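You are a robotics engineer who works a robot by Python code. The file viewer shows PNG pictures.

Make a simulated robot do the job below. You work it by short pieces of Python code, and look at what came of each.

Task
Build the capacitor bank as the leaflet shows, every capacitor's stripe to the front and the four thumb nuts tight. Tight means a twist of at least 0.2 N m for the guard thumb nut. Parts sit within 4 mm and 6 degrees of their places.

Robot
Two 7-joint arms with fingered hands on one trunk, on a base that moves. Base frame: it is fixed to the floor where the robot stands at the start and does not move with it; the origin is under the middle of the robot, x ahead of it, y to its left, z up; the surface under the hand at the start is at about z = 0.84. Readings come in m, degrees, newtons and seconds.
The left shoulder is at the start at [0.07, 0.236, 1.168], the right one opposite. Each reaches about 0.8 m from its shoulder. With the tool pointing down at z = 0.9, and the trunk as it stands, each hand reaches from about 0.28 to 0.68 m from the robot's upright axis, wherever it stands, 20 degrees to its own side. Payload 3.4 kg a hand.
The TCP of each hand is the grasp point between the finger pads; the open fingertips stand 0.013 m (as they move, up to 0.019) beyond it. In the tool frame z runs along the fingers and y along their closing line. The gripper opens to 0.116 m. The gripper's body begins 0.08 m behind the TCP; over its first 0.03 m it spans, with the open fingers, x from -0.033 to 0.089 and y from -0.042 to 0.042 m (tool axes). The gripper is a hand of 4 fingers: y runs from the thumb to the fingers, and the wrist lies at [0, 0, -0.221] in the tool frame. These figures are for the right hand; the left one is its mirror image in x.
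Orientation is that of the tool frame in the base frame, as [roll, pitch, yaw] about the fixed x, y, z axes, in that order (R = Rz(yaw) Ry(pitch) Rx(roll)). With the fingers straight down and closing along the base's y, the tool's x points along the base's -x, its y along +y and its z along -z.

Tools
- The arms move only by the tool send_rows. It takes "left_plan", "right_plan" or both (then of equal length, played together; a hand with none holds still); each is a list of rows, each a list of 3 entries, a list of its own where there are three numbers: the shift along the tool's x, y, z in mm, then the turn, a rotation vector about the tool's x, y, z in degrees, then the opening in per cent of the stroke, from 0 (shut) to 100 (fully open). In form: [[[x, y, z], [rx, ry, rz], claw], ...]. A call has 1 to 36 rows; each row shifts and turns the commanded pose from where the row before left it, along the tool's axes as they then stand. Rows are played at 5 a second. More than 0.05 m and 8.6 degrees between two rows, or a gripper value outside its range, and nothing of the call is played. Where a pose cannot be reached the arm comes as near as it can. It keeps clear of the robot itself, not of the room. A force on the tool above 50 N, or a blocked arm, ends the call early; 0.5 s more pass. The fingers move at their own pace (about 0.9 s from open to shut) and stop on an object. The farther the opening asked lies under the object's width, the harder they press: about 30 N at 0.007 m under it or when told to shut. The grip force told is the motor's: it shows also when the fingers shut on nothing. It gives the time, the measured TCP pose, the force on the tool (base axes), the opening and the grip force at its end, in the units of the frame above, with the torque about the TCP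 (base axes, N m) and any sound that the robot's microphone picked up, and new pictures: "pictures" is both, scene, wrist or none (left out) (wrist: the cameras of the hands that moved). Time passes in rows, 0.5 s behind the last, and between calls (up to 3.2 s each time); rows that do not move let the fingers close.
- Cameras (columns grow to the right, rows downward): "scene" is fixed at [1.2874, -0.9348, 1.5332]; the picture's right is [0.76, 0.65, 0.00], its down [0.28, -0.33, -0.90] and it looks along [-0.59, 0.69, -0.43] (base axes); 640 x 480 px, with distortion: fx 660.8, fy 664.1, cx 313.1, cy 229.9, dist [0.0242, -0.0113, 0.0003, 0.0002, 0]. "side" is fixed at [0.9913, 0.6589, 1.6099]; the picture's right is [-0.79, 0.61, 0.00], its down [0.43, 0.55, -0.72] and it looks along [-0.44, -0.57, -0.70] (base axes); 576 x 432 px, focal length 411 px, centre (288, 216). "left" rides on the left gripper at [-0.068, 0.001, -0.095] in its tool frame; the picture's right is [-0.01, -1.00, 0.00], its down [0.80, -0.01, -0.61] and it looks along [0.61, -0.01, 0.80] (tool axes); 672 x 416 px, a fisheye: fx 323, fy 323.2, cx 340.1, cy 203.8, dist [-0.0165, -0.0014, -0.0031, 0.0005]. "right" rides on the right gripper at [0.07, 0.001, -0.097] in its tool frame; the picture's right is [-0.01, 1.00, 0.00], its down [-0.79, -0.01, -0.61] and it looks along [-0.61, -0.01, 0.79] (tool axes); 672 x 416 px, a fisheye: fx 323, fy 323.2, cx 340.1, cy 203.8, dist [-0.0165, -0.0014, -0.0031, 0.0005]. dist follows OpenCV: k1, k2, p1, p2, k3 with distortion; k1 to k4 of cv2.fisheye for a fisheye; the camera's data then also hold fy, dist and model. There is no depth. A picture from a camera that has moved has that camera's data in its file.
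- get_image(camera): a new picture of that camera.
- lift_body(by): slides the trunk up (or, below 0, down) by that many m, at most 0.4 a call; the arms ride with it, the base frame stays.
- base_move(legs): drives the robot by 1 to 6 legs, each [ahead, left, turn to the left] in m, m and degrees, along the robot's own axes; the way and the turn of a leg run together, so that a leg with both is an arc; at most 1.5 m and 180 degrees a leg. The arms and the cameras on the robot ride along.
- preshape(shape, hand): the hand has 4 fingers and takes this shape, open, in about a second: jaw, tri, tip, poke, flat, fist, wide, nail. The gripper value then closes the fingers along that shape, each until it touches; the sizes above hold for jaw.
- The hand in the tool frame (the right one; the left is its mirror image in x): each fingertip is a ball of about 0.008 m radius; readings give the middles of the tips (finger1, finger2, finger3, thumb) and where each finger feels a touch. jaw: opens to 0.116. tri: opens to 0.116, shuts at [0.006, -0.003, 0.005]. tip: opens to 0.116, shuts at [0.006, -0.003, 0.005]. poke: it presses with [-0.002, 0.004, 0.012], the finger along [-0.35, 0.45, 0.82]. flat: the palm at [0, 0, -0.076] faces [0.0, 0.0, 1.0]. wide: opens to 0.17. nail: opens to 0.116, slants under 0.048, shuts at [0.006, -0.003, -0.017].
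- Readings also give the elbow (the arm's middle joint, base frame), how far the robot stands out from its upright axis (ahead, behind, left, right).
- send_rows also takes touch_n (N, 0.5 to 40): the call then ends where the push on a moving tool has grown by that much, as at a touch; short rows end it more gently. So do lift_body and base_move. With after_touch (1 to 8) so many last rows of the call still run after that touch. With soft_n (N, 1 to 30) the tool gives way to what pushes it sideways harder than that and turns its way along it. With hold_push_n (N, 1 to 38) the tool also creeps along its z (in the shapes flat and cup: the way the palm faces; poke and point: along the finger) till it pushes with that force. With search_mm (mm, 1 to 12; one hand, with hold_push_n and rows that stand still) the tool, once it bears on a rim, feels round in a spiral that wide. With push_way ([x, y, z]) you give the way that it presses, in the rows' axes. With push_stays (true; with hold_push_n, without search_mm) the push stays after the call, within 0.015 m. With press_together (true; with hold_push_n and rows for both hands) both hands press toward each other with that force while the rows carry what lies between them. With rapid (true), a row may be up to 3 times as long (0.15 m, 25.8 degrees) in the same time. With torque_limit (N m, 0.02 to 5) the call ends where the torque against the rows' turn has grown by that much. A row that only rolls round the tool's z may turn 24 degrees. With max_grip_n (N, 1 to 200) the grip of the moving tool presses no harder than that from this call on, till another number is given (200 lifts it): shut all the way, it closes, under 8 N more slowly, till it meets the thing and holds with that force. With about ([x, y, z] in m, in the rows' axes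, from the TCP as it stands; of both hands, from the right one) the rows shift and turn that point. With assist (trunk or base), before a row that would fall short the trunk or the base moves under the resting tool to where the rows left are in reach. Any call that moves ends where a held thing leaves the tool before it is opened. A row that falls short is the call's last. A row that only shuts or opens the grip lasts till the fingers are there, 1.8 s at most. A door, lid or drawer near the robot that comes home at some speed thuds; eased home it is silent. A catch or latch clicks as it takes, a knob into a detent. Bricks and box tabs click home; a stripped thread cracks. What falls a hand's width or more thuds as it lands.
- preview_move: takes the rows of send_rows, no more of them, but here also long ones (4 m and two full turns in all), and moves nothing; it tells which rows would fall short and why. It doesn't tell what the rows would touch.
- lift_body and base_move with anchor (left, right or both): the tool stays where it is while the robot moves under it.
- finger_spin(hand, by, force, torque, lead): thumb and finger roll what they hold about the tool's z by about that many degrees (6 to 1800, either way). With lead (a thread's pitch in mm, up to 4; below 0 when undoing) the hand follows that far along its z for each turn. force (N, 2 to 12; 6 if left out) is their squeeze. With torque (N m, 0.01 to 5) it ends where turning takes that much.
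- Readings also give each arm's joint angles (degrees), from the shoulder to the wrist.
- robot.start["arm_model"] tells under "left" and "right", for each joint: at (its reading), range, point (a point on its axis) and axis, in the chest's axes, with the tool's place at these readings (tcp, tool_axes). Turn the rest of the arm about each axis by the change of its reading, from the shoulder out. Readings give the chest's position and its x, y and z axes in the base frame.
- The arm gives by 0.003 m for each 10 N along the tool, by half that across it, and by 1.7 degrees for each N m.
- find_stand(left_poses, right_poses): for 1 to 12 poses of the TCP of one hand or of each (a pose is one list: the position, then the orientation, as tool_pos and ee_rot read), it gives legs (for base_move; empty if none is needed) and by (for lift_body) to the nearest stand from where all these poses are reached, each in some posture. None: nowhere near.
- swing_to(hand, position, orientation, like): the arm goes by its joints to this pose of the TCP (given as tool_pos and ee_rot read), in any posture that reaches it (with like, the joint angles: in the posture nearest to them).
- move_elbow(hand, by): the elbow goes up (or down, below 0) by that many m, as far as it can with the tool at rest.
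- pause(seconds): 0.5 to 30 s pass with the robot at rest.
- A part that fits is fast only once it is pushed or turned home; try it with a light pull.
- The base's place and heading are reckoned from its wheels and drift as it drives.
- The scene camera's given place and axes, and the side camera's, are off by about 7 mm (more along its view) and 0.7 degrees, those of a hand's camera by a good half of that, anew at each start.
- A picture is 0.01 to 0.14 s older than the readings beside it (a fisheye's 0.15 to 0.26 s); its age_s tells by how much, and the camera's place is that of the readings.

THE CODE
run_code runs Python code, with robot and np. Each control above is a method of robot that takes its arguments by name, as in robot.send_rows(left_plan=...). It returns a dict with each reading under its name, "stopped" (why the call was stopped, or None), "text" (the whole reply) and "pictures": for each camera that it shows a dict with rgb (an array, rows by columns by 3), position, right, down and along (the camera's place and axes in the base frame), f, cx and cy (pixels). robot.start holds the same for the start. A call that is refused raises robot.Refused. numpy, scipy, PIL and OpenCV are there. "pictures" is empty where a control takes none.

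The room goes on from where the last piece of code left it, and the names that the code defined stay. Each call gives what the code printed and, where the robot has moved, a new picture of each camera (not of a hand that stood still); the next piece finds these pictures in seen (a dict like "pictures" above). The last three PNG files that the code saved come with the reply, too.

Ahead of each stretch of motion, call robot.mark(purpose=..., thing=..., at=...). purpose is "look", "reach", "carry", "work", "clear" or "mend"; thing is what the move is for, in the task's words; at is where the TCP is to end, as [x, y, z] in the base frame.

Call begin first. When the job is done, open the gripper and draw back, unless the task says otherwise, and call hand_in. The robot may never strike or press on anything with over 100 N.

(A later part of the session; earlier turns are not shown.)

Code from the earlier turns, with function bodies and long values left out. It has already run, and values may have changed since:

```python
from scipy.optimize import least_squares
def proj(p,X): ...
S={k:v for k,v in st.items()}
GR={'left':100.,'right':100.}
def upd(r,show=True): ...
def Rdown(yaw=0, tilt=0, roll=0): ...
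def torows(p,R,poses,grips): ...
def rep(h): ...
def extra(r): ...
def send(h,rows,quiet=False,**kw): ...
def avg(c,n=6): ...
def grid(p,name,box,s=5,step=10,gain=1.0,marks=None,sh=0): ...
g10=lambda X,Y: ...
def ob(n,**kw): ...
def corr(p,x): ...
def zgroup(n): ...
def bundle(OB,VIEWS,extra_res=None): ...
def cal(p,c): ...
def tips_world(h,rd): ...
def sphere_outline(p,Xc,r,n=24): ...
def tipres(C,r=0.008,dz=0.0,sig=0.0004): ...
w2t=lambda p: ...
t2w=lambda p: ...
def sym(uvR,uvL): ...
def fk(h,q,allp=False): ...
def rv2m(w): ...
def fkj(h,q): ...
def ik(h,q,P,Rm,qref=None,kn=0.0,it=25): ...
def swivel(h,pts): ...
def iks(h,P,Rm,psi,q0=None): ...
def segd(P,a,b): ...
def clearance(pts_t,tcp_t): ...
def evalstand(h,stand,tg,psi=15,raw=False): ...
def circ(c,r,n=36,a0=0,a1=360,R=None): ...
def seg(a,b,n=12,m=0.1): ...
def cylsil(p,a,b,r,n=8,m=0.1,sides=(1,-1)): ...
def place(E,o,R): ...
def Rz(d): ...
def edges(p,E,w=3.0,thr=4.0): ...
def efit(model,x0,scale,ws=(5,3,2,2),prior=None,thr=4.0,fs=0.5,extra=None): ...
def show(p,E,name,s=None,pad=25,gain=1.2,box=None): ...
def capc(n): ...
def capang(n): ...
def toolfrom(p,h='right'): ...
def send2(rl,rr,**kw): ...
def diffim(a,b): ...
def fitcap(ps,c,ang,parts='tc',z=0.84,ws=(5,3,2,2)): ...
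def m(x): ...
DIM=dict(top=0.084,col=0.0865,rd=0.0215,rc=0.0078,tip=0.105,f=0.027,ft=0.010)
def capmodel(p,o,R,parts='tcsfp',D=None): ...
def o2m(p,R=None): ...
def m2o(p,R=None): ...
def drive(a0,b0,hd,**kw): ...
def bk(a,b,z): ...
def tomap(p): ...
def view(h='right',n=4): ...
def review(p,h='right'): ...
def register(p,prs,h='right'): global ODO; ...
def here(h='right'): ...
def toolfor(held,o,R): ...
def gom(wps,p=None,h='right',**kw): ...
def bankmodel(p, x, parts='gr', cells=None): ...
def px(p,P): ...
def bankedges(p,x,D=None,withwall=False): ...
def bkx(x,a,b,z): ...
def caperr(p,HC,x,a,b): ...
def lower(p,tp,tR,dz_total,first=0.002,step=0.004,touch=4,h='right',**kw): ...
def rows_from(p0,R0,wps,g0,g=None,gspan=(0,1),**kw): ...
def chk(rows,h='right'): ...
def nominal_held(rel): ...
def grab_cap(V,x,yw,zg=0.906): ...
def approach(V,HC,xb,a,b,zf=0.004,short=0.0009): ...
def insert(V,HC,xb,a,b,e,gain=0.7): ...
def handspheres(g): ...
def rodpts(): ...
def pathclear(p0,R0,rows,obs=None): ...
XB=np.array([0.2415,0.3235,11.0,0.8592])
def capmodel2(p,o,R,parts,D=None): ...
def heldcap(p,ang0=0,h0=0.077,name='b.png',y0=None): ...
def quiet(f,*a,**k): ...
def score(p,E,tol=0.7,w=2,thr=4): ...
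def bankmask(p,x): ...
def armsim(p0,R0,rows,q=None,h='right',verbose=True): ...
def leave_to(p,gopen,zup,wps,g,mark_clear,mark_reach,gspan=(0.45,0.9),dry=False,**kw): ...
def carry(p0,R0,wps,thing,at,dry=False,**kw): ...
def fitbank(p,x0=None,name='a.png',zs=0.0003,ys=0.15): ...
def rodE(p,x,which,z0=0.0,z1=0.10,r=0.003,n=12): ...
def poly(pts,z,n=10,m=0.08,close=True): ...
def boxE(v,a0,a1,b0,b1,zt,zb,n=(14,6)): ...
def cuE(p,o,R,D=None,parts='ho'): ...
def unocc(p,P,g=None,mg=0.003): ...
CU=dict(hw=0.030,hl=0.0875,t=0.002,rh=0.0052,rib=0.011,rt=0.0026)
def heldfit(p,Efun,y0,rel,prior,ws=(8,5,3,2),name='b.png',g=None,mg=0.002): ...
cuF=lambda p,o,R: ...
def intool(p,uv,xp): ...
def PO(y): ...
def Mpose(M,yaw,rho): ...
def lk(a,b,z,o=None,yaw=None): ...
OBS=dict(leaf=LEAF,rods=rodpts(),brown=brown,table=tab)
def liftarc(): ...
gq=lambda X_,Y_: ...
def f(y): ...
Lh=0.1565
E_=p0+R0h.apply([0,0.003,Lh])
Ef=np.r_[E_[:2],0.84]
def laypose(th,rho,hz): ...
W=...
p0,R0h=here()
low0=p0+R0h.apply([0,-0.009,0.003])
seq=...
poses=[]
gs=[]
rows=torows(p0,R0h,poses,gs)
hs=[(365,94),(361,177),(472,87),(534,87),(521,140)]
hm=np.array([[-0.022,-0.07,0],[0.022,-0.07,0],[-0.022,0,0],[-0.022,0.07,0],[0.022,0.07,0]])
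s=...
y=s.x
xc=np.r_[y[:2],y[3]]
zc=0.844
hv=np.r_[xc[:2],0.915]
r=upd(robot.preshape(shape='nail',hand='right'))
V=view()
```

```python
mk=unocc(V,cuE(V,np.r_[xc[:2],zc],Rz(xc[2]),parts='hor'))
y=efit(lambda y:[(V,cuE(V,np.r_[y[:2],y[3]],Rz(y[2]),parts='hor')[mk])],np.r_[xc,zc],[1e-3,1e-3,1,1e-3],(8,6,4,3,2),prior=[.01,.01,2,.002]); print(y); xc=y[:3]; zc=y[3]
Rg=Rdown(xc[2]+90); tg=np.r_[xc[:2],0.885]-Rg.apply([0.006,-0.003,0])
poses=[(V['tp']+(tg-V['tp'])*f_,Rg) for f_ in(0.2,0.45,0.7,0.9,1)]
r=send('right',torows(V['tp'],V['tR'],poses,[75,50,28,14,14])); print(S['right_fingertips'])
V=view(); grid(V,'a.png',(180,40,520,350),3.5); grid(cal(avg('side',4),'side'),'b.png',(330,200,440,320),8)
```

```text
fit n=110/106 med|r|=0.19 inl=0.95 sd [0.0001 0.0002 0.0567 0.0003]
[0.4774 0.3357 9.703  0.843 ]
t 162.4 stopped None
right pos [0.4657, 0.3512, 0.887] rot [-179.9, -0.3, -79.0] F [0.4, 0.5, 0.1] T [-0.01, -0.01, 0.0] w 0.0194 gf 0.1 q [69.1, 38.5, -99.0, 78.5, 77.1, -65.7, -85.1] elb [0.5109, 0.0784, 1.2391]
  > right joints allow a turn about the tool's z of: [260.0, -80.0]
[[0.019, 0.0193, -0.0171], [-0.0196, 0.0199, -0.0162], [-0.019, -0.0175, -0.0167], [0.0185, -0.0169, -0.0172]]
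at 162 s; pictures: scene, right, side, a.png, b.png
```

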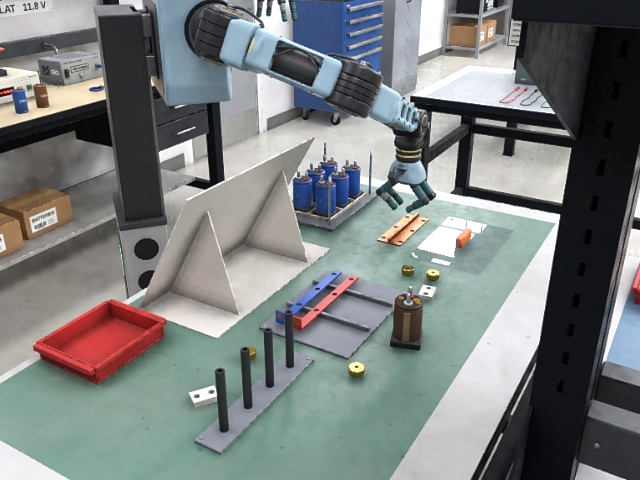

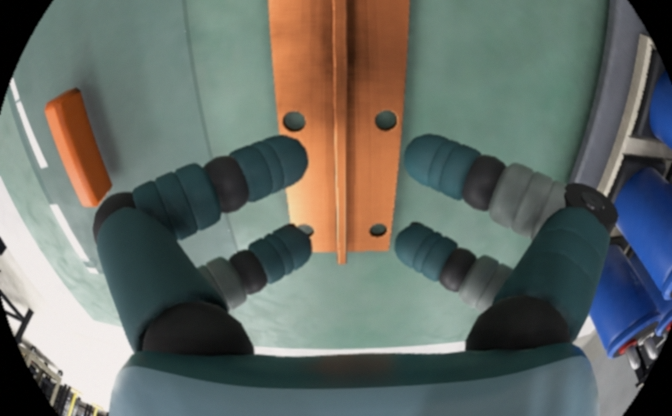

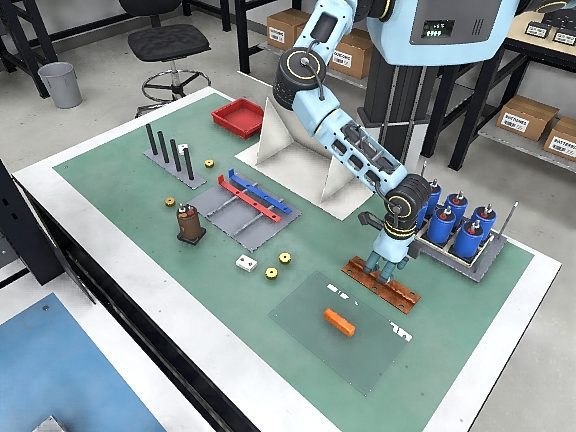

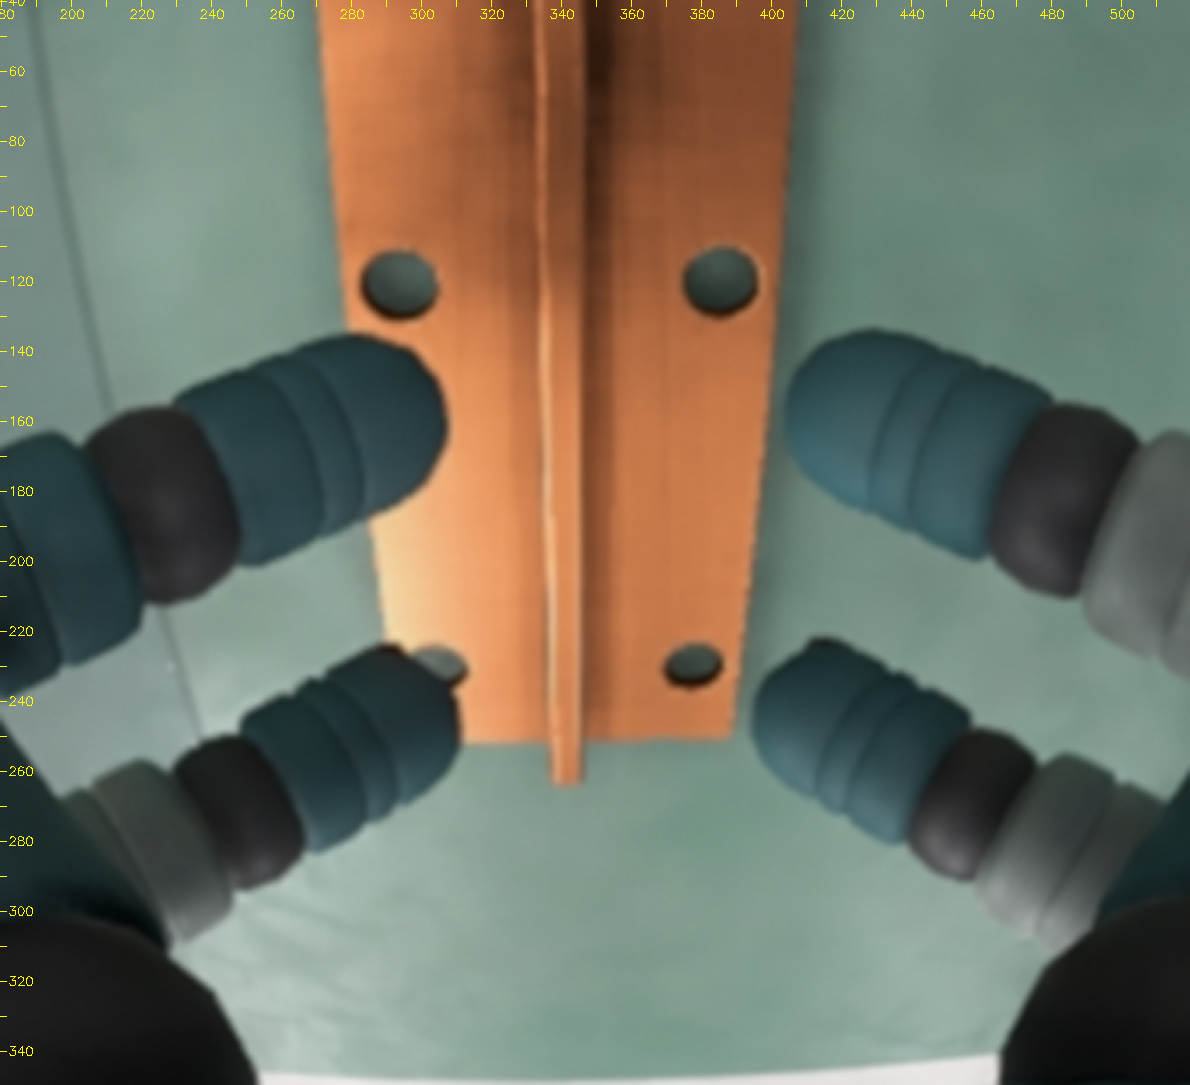

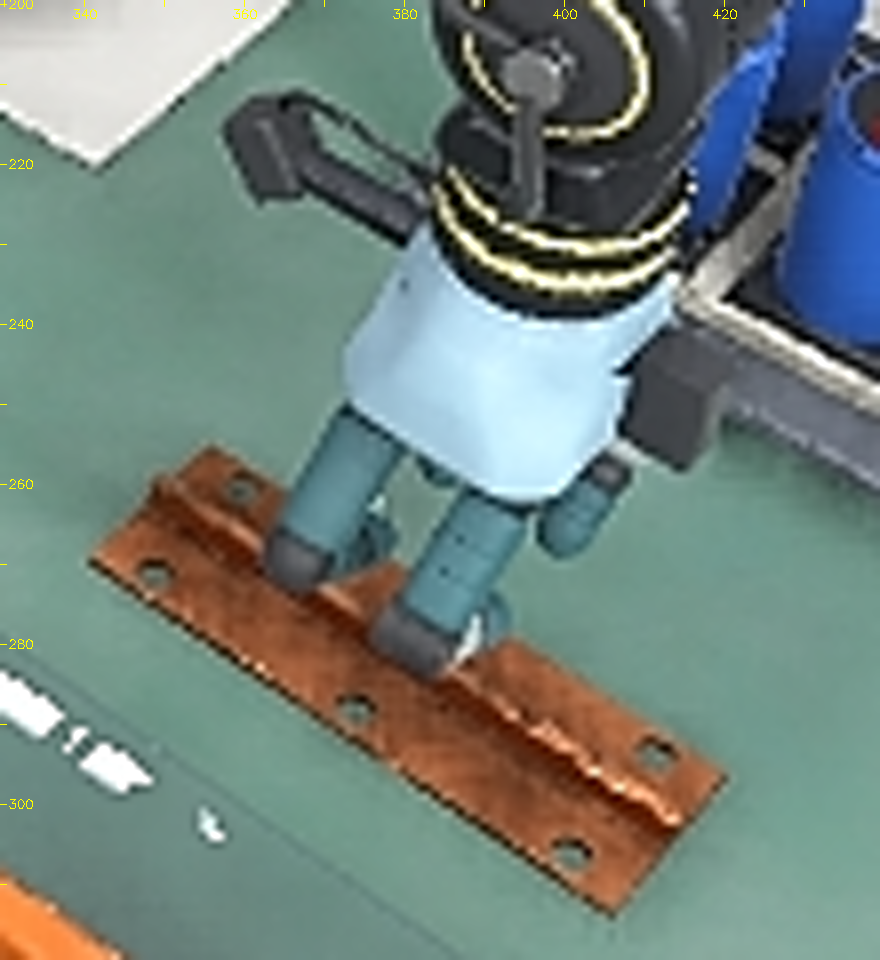

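```python
def fitcu(V,xc,zc,g=None):
    mk=unocc_n(V,cuE(V,np.r_[xc[:2],zc],Rz(xc[2]),parts='hor'))
    y=efit(lambda y:[(V,cuE(V,np.r_[y[:2],y[3]],Rz(y[2]),parts='hor')[mk])],np.r_[xc,zc],[1e-3,1e-3,1,1e-3],(8,6,4,3,2),prior=[.01,.01,2,.002]); print('link',y,'in tool',V['tR'].inv().apply(np.r_[y[:2],y[3]]-V['tp'])); return y[:3],y[3]
def unocc_n(p,P,g=None,mg=0.002):
    T=np.array(S['right_fingertips']); L=[]
    for t in T:
        sy=np.sign(t[1]); sx=np.sign(t[0]); B=np.array([sx*0.019,sy*0.028,-0.083]); d=t-B; D_=np.linalg.norm(d[1:]); l1,l2=0.045,0.049
        a_=(l1*l1-l2*l2+D_*D_)/(2*D_); h_=np.sqrt(max(l1*l1-a_*a_,0)); u=d/np.linalg.norm(d); n=np.array([0,u[2],-u[1]])*sy; K=B+u*a_+n*h_
        for f in np.linspace(0,1,9): L.append(np.r_[t+(K-t)*f,0.008+0.004*f])
        for f in np.linspace(0,1,7): L.append(np.r_[K+(B-K)*f,0.012])
    L=np.array(L); C=p['tp']+p['tR'].apply(L[:,:3])-p['position']; d=P[:,:3]-p['position']; D=np.linalg.norm(d,axis=1); d=d/D[:,None]
    t=d@C.T; dist=np.sqrt(np.maximum((C**2).sum(1)[None]-t**2,0)); uv=proj(p,P[:,:3])
    return ~((dist<L[:,3]+mg)&(t<D[:,None]+0.004)).any(1)&(uv[:,1]<345)&(uv[:,1]>1)
unocc=unocc_n
xc,zc=fitcu(V,xc,zc); Rg=Rdown(xc[2]+90)
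tg=np.r_[xc[:2],0]-Rg.apply([0,0.001,0]); d=tg[:2]-V['tp'][:2]; tg[:2]-=d/np.linalg.norm(d)*0.001
zs=[V['tp'][2]-0.012,zc+0.012,zc+0.003,zc-0.002,zc-0.005,zc-0.008,zc-0.011,zc-0.014]
poses=[(np.r_[tg[:2],z],Rg) for z in zs]
r=send('right',torows(V['tp'],V['tR'],poses,[14]*len(zs)),touch_n=3); print(S['right_fingertips'],r.get('right_touch'))
V=view(); xc,zc=fitcu(V,xc,zc); grid(V,'a.png',(220,60,480,350),3.5)
```

```text
fit n=84/80 med|r|=0.22 inl=0.92 sd [0.0001 0.0002 0.0611 0.0003]
link [0.4781 0.3354 9.6705 0.8446] in tool [ 0.0064 -0.0035  0.0438]
t 165.6 stopped stopped in row 8 (right hand): the force on the tool changed by as much as was asked; the commanded pose now lies on the row's line, as far along as the tool got
right pos [0.4701, 0.3461, 0.8357] rot [-179.8, 0.2, -79.0] F [1.0, 0.4, 2.2] T [0.01, -0.01, -0.03] w 0.0167 gf 0.1 q [64.4, 34.9, -101.1, 70.3, 76.7, -59.0, -87.9] elb [0.4998, 0.0829, 1.2213]
  > right joints allow a turn about the tool's z of: [270.0, -80.0]
  > stopped in row 8 (right hand): the force on the tool changed by as much as was asked; the commanded pose now lies on the row's line, as far along as the tool got
[[0.019, 0.0164, -0.0176], [-0.0192, 0.0161, -0.0176], [-0.0188, -0.0168, -0.0178], [0.0173, -0.0164, -0.0184]] [[0.0196, 0.0131, -0.009], [-0.0162, 0.0126, -0.0088], None, None]
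fit n=77/78 med|r|=0.26 inl=0.96 sd [0.0001 0.0003 0.045  0.0002]
link [0.4785 0.3351 9.6324 0.8436] in tool [ 0.0005  0.0005 -0.007 ]
at 166 s; pictures: scene, right, side, a.png
```

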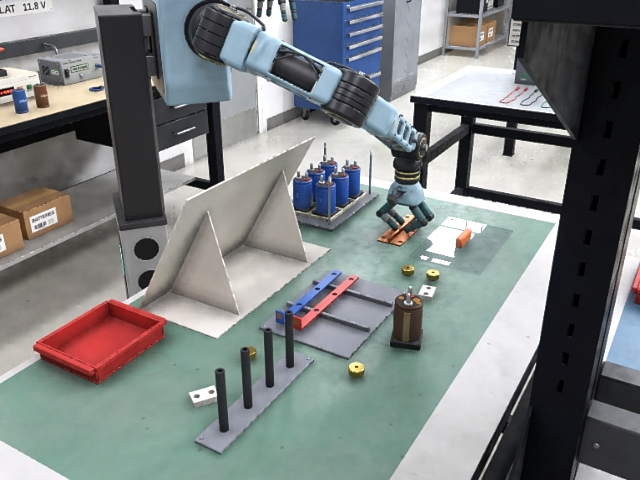

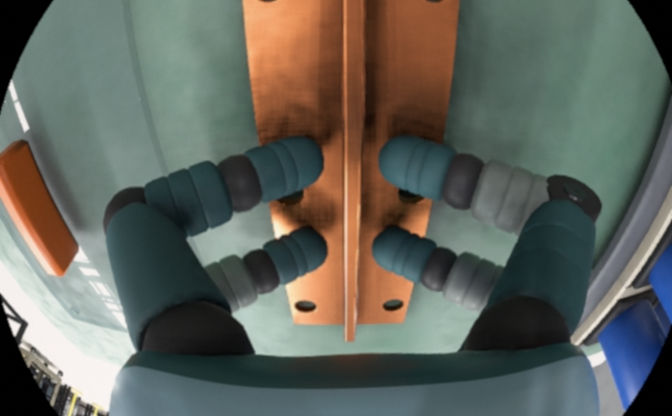

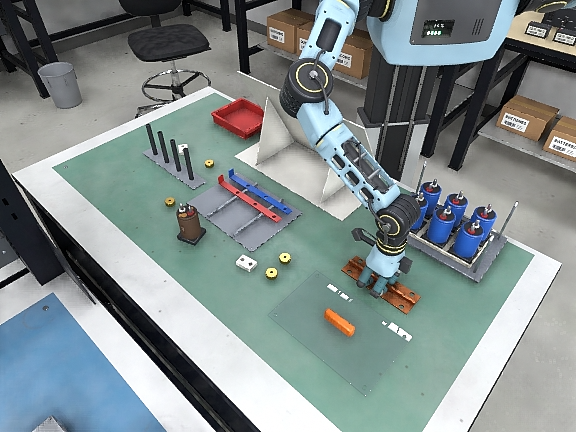

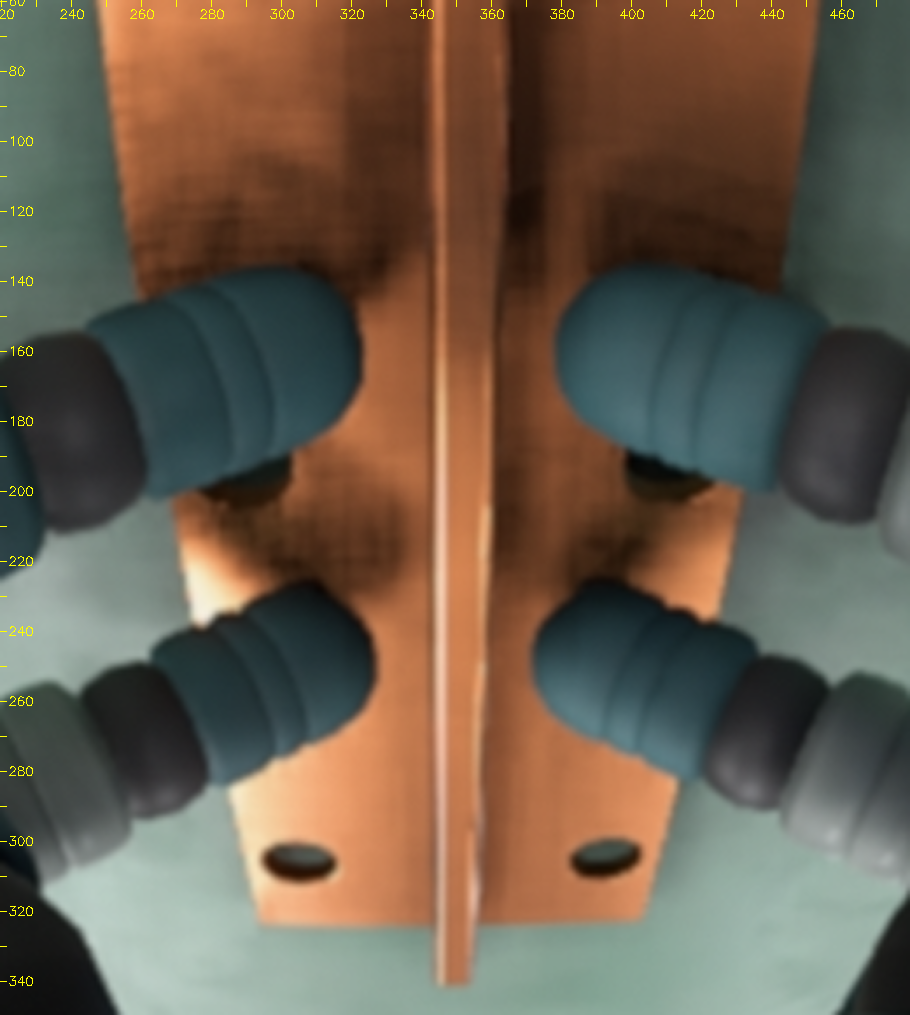

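```python
Z=[[0,0,0],[0,0,0]]
r=send('right',[Z+[14],Z+[0],Z+[0]],hold_push_n=4,max_grip_n=12); print(S['right_fingertips'],r.get('right_touch'))
V=view(); fitcu(V,xc,zc); grid(V,'a.png',(220,60,480,350),3.5)
```

```text
t 167.4 stopped None
right pos [0.4708, 0.3453, 0.8337] rot [-179.7, 0.2, -79.0] F [-1.5, 0.4, 3.3] T [0.0, -0.02, -0.02] w 0.0032 gf 12.0 q [64.2, 34.8, -101.0, 69.9, 76.7, -58.7, -88.2] elb [0.4997, 0.0848, 1.2185]
  > right joints allow a turn about the tool's z of: [270.0, -80.0]
[[0.0192, 0.0089, -0.0194], [-0.0188, 0.0078, -0.0184], [-0.0188, -0.0083, -0.0185], [0.0185, -0.0078, -0.0191]] [[0.0188, 0.0028, -0.0178], [-0.0175, 0.0036, -0.0178], [-0.0177, -0.0031, -0.0181], [0.0186, -0.0026, -0.018]]
fit n=65/63 med|r|=0.25 inl=0.91 sd [0.0001 0.0002 0.057  0.0001]
link [0.4776 0.3348 9.8489 0.844 ] in tool [ 0.0004  0.0005 -0.0085]
at 167 s; pictures: scene, right, side, a.png
```

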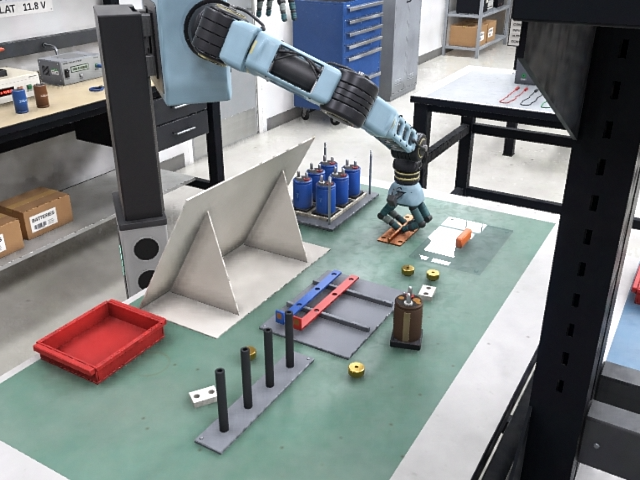

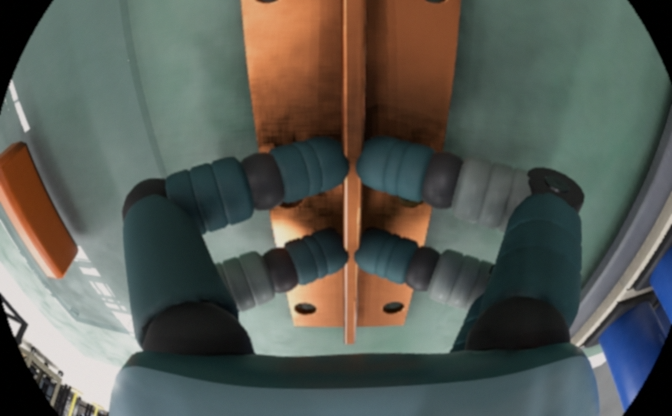

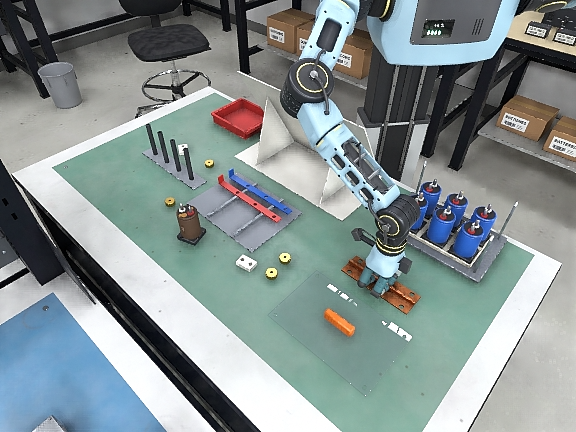

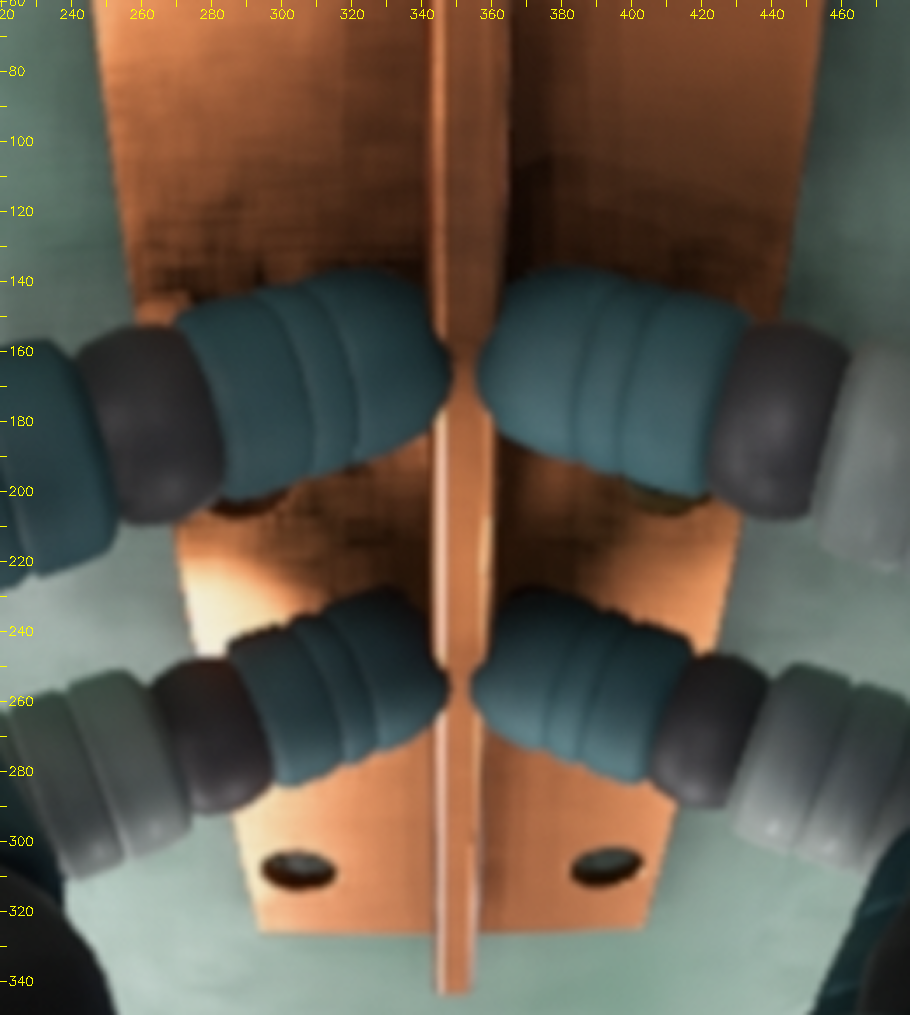

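```python
r=send('right',[[[0,0,-3],[0,0,0],0],[[0,0,-3],[0,0,0],0],Z+[0],Z+[0]],max_grip_n=12); print(S['right_fingertips'],r.get('right_touch'))
V=view(); fitcu(V,xc,zc+0.003)
if r['stopped'] is None:
    r=upd(robot.pause(seconds=2.0)); rep('right'); extra(r); print(S['right_fingertips'],r.get('right_touch'))
    V=view(); fitcu(V,xc,zc+0.003)
```

```text
t 168.5 stopped None
right pos [0.4728, 0.3459, 0.836] rot [-179.8, 0.2, -79.0] F [0.3, -0.9, -5.4] T [0.01, -0.02, 0.01] w 0.0028 gf 11.9 q [64.5, 35.2, -100.9, 70.7, 76.6, -59.2, -87.9] elb [0.5029, 0.0828, 1.2174]
  > right joints allow a turn about the tool's z of: [260.0, -80.0]
[[0.019, 0.0085, -0.018], [-0.0188, 0.0094, -0.0179], [-0.0187, -0.0076, -0.0181], [0.0178, -0.0078, -0.0188]] [[0.0178, 0.0029, -0.0178], [-0.0186, 0.0027, -0.0178], [-0.0185, -0.0027, -0.0185], [0.0186, -0.0038, -0.0177]]
fit n=68/68 med|r|=0.32 inl=0.91 sd [0.0001 0.0005 0.0599 0.0003]
link [0.4778 0.3338 9.7358 0.8451] in tool [ 0.001   0.0002 -0.0078]
t 170.5 stopped None
right pos [0.4727, 0.3461, 0.8359] rot [-179.8, 0.2, -79.0] F [0.0, -0.3, -4.2] T [0.03, -0.02, 0.01] w 0.0028 gf 12.1 q [64.5, 35.2, -100.9, 70.6, 76.7, -59.2, -88.0] elb [0.5029, 0.0828, 1.2174]
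[[0.019, 0.0085, -0.018], [-0.0188, 0.0094, -0.0179], [-0.0187, -0.0076, -0.0181], [0.0178, -0.0078, -0.0188]] [[0.0198, 0.0032, -0.0179], [-0.0191, 0.0023, -0.0181], [-0.0188, -0.003, -0.0176], [0.0189, -0.0029, -0.0183]]
fit n=68/68 med|r|=0.30 inl=0.90 sd [0.0001 0.0004 0.0483 0.0002]
link [0.4778 0.334  9.7645 0.8451] in tool [ 0.001   0.0002 -0.0078]
at 170 s; pictures: scene, side
```

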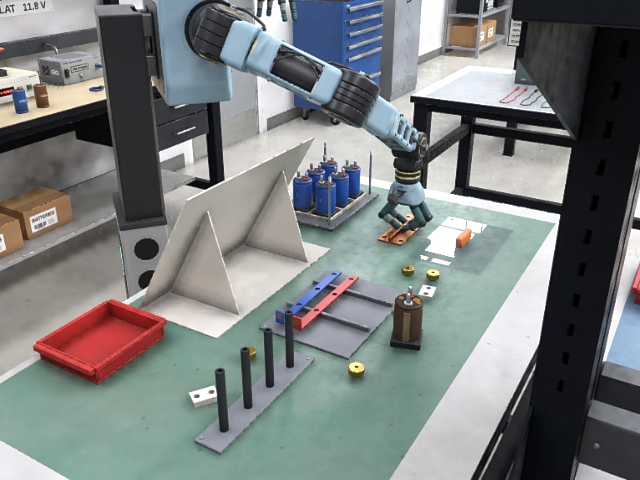

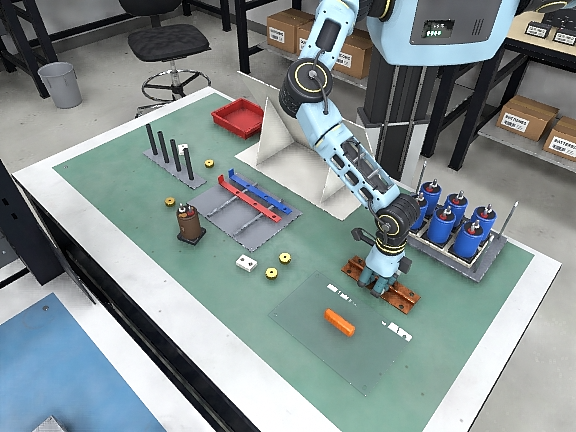

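```python
HK,yk=heldfit(V,cuF,[0.001,0.0002,-0.0078,0,0,0],-90,[.004,.003,.002,3,3,3],ws=(3,2,2,2),name=None)
tp,tR=toolfor(HK,bkx(XB,0.001,0,0.969-XB[3]),Rz(XB[2])); print(tp)
p0=V['tp']
wps=[(p0+[0,0,0.14],tR,0.04),(tp+[0,0,0.018],tR,0.016),(tp,tR)]
r=carry(p0,V['tR'],wps,'copper link',tp-[0,0,0.027],v=0.024,ease=4); print(S['right_fingertips'])
V=view(); HK,yk=heldfit(V,cuF,yk,-90,[.004,.003,.002,3,3,3],ws=(4,3,2,2))
def studs(x,z): return np.array([bkx(x,a,b,z-x[3]) for a in(-0.046,-0.022,0.022,0.046) for b in(-0.07,0,0.07)])
g=grid(V,'a.png',(100,0,600,350),3,marks=np.r_[proj(V,studs(XB,0.957)),proj(V,studs(XB,0.9385))])
```

```text
fit n=68/62 med|r|=0.15 inl=0.94 sd [0.0004 0.     0.0002 0.1686 0.1645 0.0435]
fit n=68/63 med|r|=0.16 inl=0.94 sd [0.0004 0.     0.0002 0.1693 0.1646 0.0438]
held [ 0.0007  0.0002 -0.0078 -0.2795 -0.5916  0.0151]
[0.2424 0.3244 0.9612]
rows 20
clearance mm,row,sphere {'leaf': (106, 13, 28), 'rods': (74, 12, 19)}
arm clearance mm 89 row 19 Dmax 0.498 q end [  74.   23. -100.  106.   72.  -78.  -45.] psi -3 elbow [0.4933 0.0404 1.2494]
t 175.0 stopped None
right pos [0.2361, 0.3297, 0.9623] rot [179.4, 0.2, -77.7] F [-0.6, -0.6, -4.4] T [-0.02, -0.03, -0.02] w 0.0027 gf 11.7 q [74.0, 23.3, -99.6, 105.4, 71.4, -78.3, -45.4] elb [0.4698, 0.1398, 1.2508]
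  > right joints allow a turn about the tool's z of: [250.0, -130.0]
[[0.019, 0.0085, -0.018], [-0.0188, 0.0094, -0.0179], [-0.0187, -0.0076, -0.0181], [0.0188, -0.0081, -0.018]]
fit n=68/63 med|r|=0.20 inl=0.81 sd [0.0005 0.     0.0002 0.1806 0.1685 0.0432]
fit n=67/62 med|r|=0.18 inl=0.85 sd [0.0006 0.     0.0002 0.2008 0.1868 0.046 ]
held [ 0.0012  0.0001 -0.0077  0.1452 -0.256  -0.0972]
b.png box (218, 0, 480, 360) s 2.5
at 175 s; pictures: scene, right, side, b.png, a.png
```

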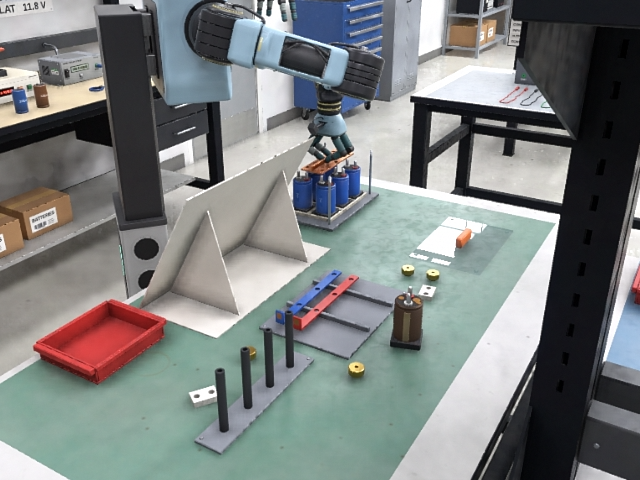

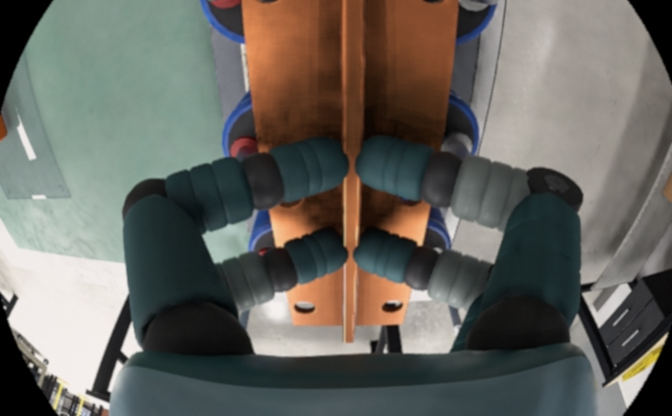

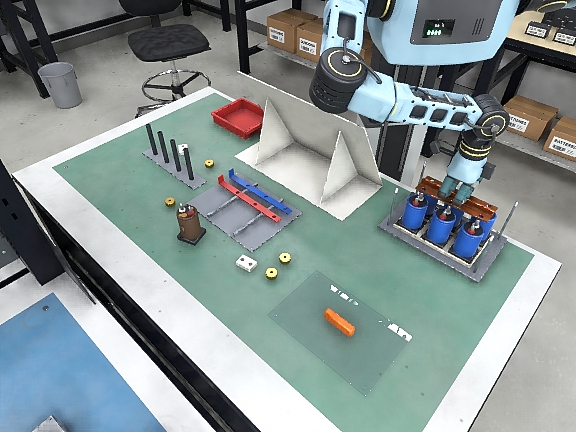

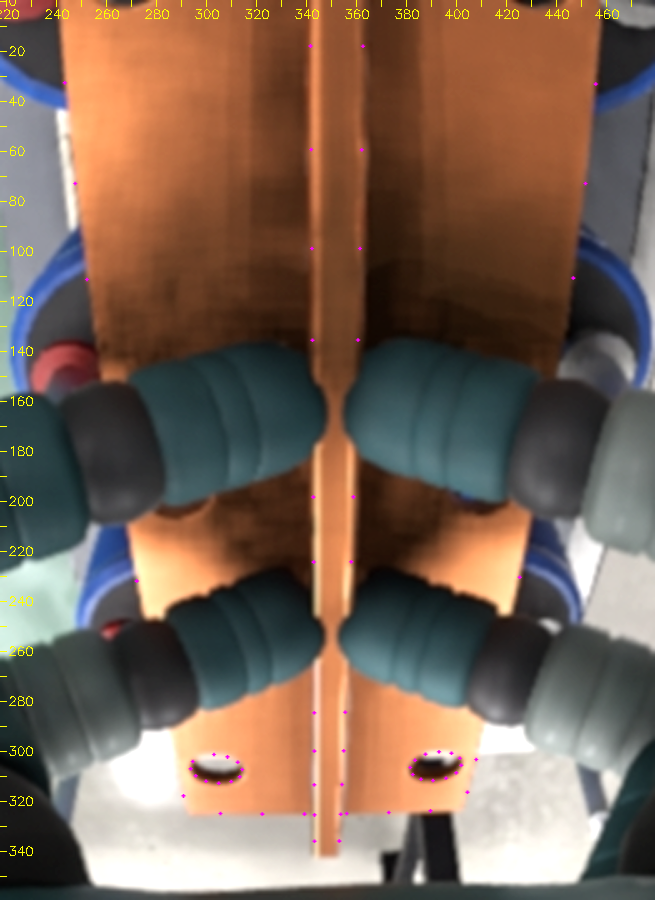

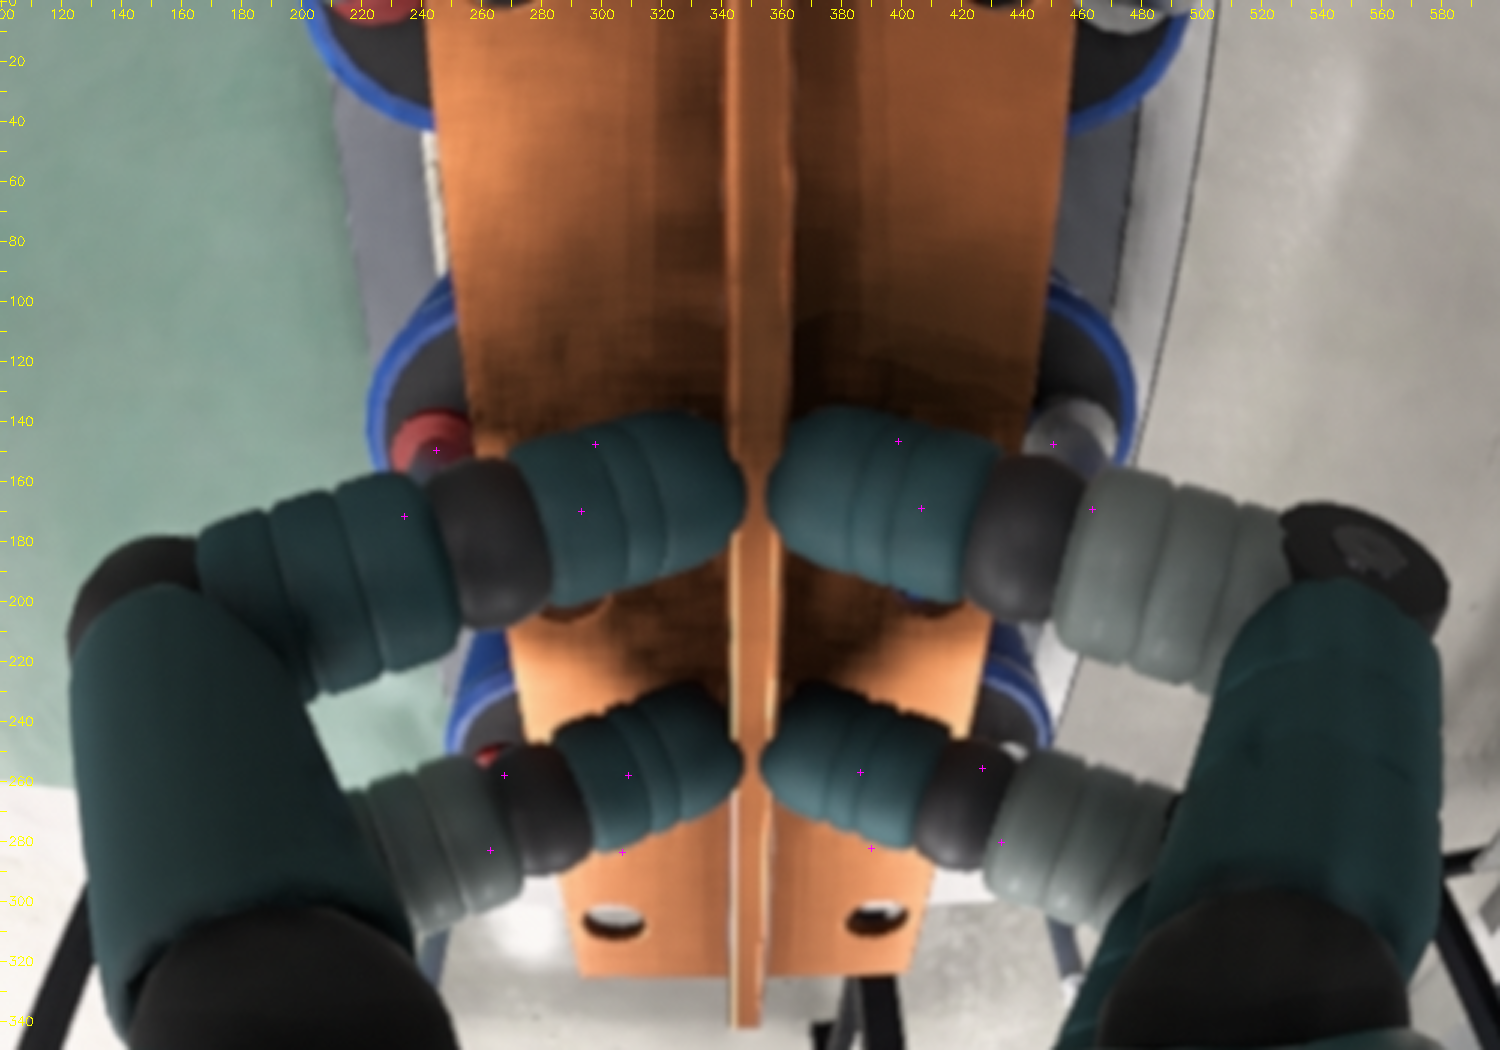

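```python
import inspect
grid(V,'a.png',(0,0,672,416),s=2,step=20)
```

```text
at 175 s; pictures: a.png
```

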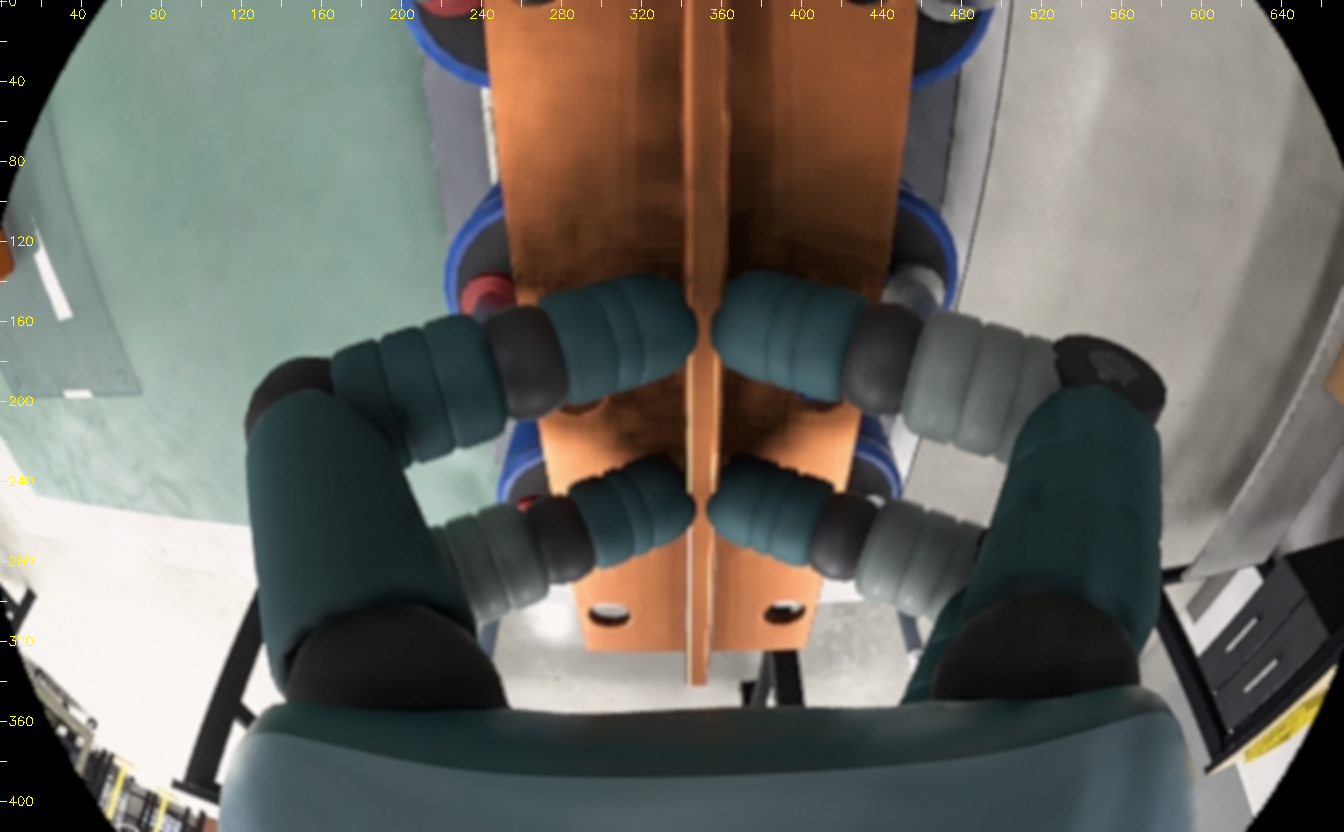

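```python
print(CU)
for n in ['CAP','CD','DC']:
    if n in globals(): print(n,globals()[n])
def linkocc(p,P,o,R,mg=0.002):
    # True where the ray to P is not hidden by link
    c=R.inv().apply(p['position']-o); q=R.inv().apply(P[:,:3]-o); ok=np.ones(len(P),bool)
    for z in (0,-0.004):
        t=(z-c[2])/(q[:,2]-c[2]); x=c+(q-c)*t[:,None]
        ok&=~((abs(x[:,0])<0.03+mg)&(abs(x[:,1])<0.0875+mg)&(t<1))
    return ok
oL=V['tp']+V['tR'].apply(HK[0]); RL=V['tR']*HK[1]; print(oL,RL.as_euler('xyz',degrees=True))
def rimE(x,r=0.0215,z=0.936):
    E=[]
    for a in(-0.034,0.034):
        for b in(-0.07,0,0.07):
            E.append(circ(bkx(x,a,b,z-0.8592),r,60))
    return np.vstack(E)
E=rimE(XB); mk=unocc(V,E)&linkocc(V,E,oL,RL); show(V,E[mk],'a.png',box=(190,0,520,300),s=4)
```

```text
{'hw': 0.03, 'hl': 0.0875, 't': 0.004, 'rh': 0.0052, 'rib': 0.0108, 'rt': 0.0025}
[0.242  0.3242 0.9713] [ 0.4276  0.3194 11.0327]
a.png box (190, 0, 520, 300) s 4
at 175 s; pictures: a.png
```

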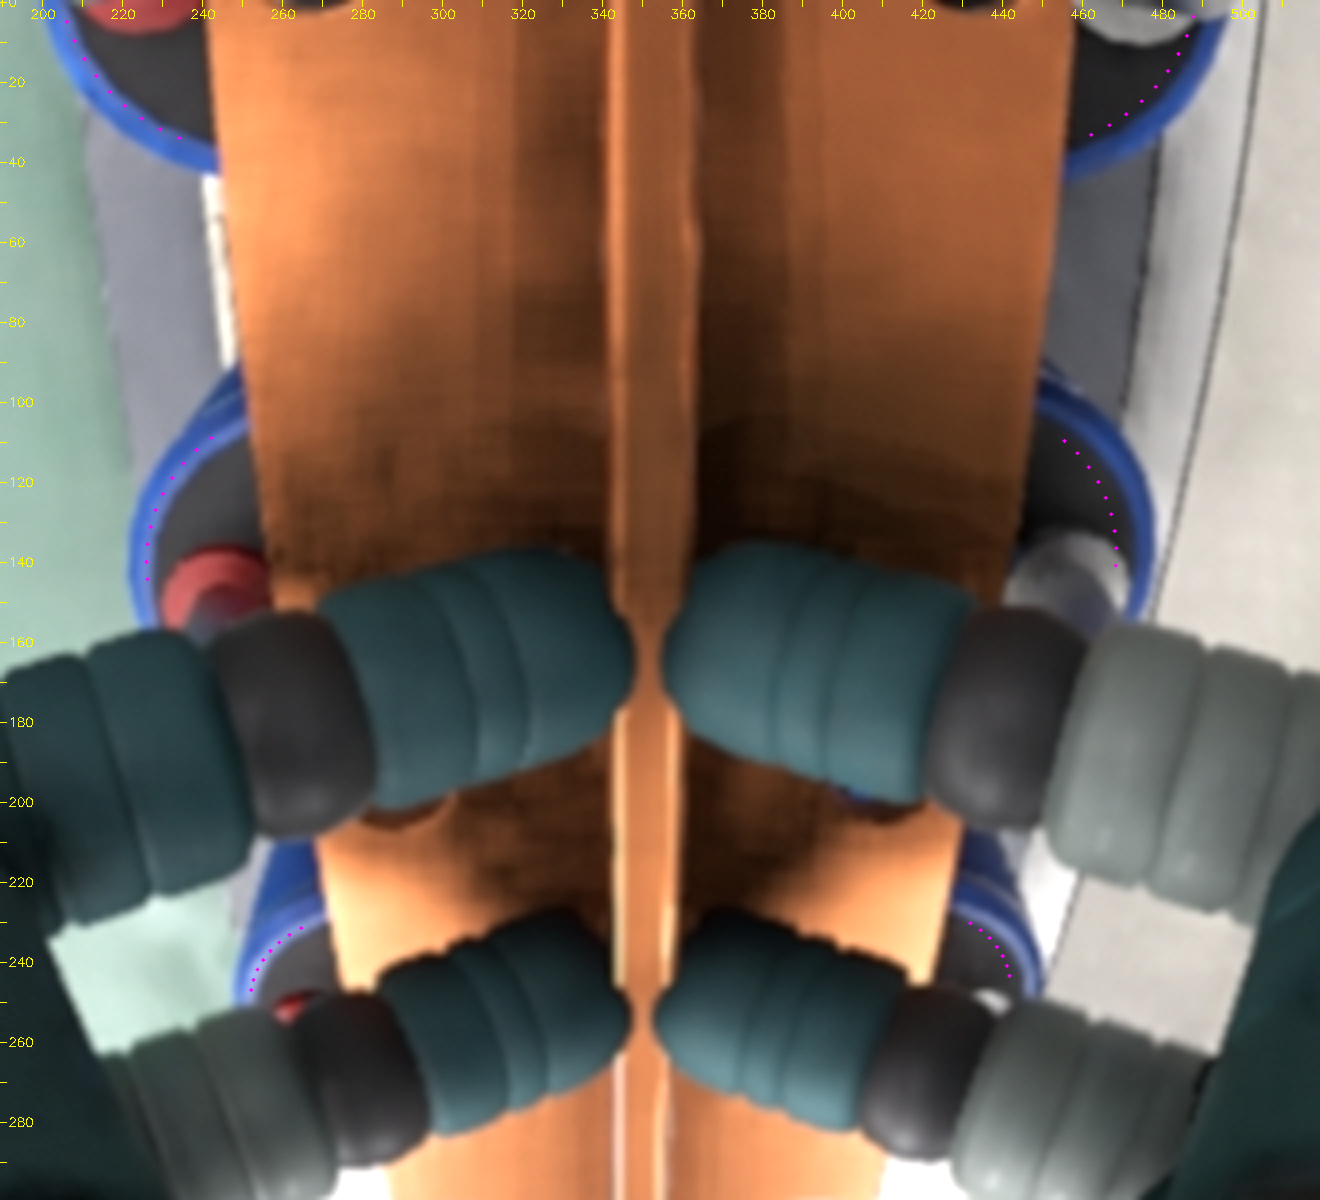

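```python
print(DIM)
def f(y): return rimE([y[0],y[1],y[2],0.8592],y[4],y[3])
y0=np.array([XB[0]-0.001,XB[1]-0.0002,XB[2],0.936,0.0215]); 
for pr in ([.01,.01,1,.0005,.0003],[.01,.01,1,.003,.0003],[.01,.01,1,.003,.002]):
    y=efit(lambda y:[(V,f(y)[mk])],y0,[1e-3,1e-3,1,1e-3,1e-3],(3,2,2,1.5),prior=pr); print(y, 'link-bank in bank frame',Rz(-y[2]).apply(oL-np.r_[y[:2],y[3]]))
show(V,f(y)[mk],'a.png',box=(190,0,520,300),s=4)
(HK2,yk2)=heldfit(V,cuF,yk,-90,[.003,.003,.002,2,2,2],ws=(3,2,2,2))
print(V['tp']+V['tR'].apply(HK2[0]),(V['tR']*HK2[1]).as_euler('xyz',degrees=True))
```

```text
{'top': 0.084, 'col': 0.0865, 'rd': 0.0215, 'rc': 0.0078, 'tip': 0.105, 'f': 0.027, 'ft': 0.01, 'ra': np.float64(0.024324802910145316), 'sw': np.float64(0.00566520200283364)}
fit n=55/52 med|r|=0.20 inl=0.82 sd [0.0001 0.0001 0.0489 0.0003 0.0001]
[ 0.2402  0.3226 11.1203  0.9376  0.0218] link-bank in bank frame [0.0021 0.0012 0.0337]
fit n=55/52 med|r|=0.22 inl=0.80 sd [0.0001 0.0001 0.0484 0.0003 0.0001]
[ 0.2403  0.3225 11.1156  0.9377  0.0218] link-bank in bank frame [0.0021 0.0013 0.0336]
fit n=55/52 med|r|=0.23 inl=0.80 sd [0.0001 0.0001 0.0484 0.0003 0.0001]
[ 0.2403  0.3225 11.115   0.9377  0.0218] link-bank in bank frame [0.0021 0.0013 0.0336]
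a.png box (190, 0, 520, 300) s 4
fit n=67/62 med|r|=0.18 inl=0.84 sd [0.0006 0.     0.0002 0.1985 0.1857 0.0459]
fit n=66/61 med|r|=0.19 inl=0.85 sd [0.0006 0.     0.0002 0.2123 0.1886 0.0475]
held [ 0.0012  0.0001 -0.0077  0.167  -0.2502 -0.0972]
b.png box (218, 0, 480, 360) s 2.5
[0.2421 0.3241 0.9713] [ 0.4494  0.3252 11.0327]
at 175 s; pictures: a.png, b.png
```

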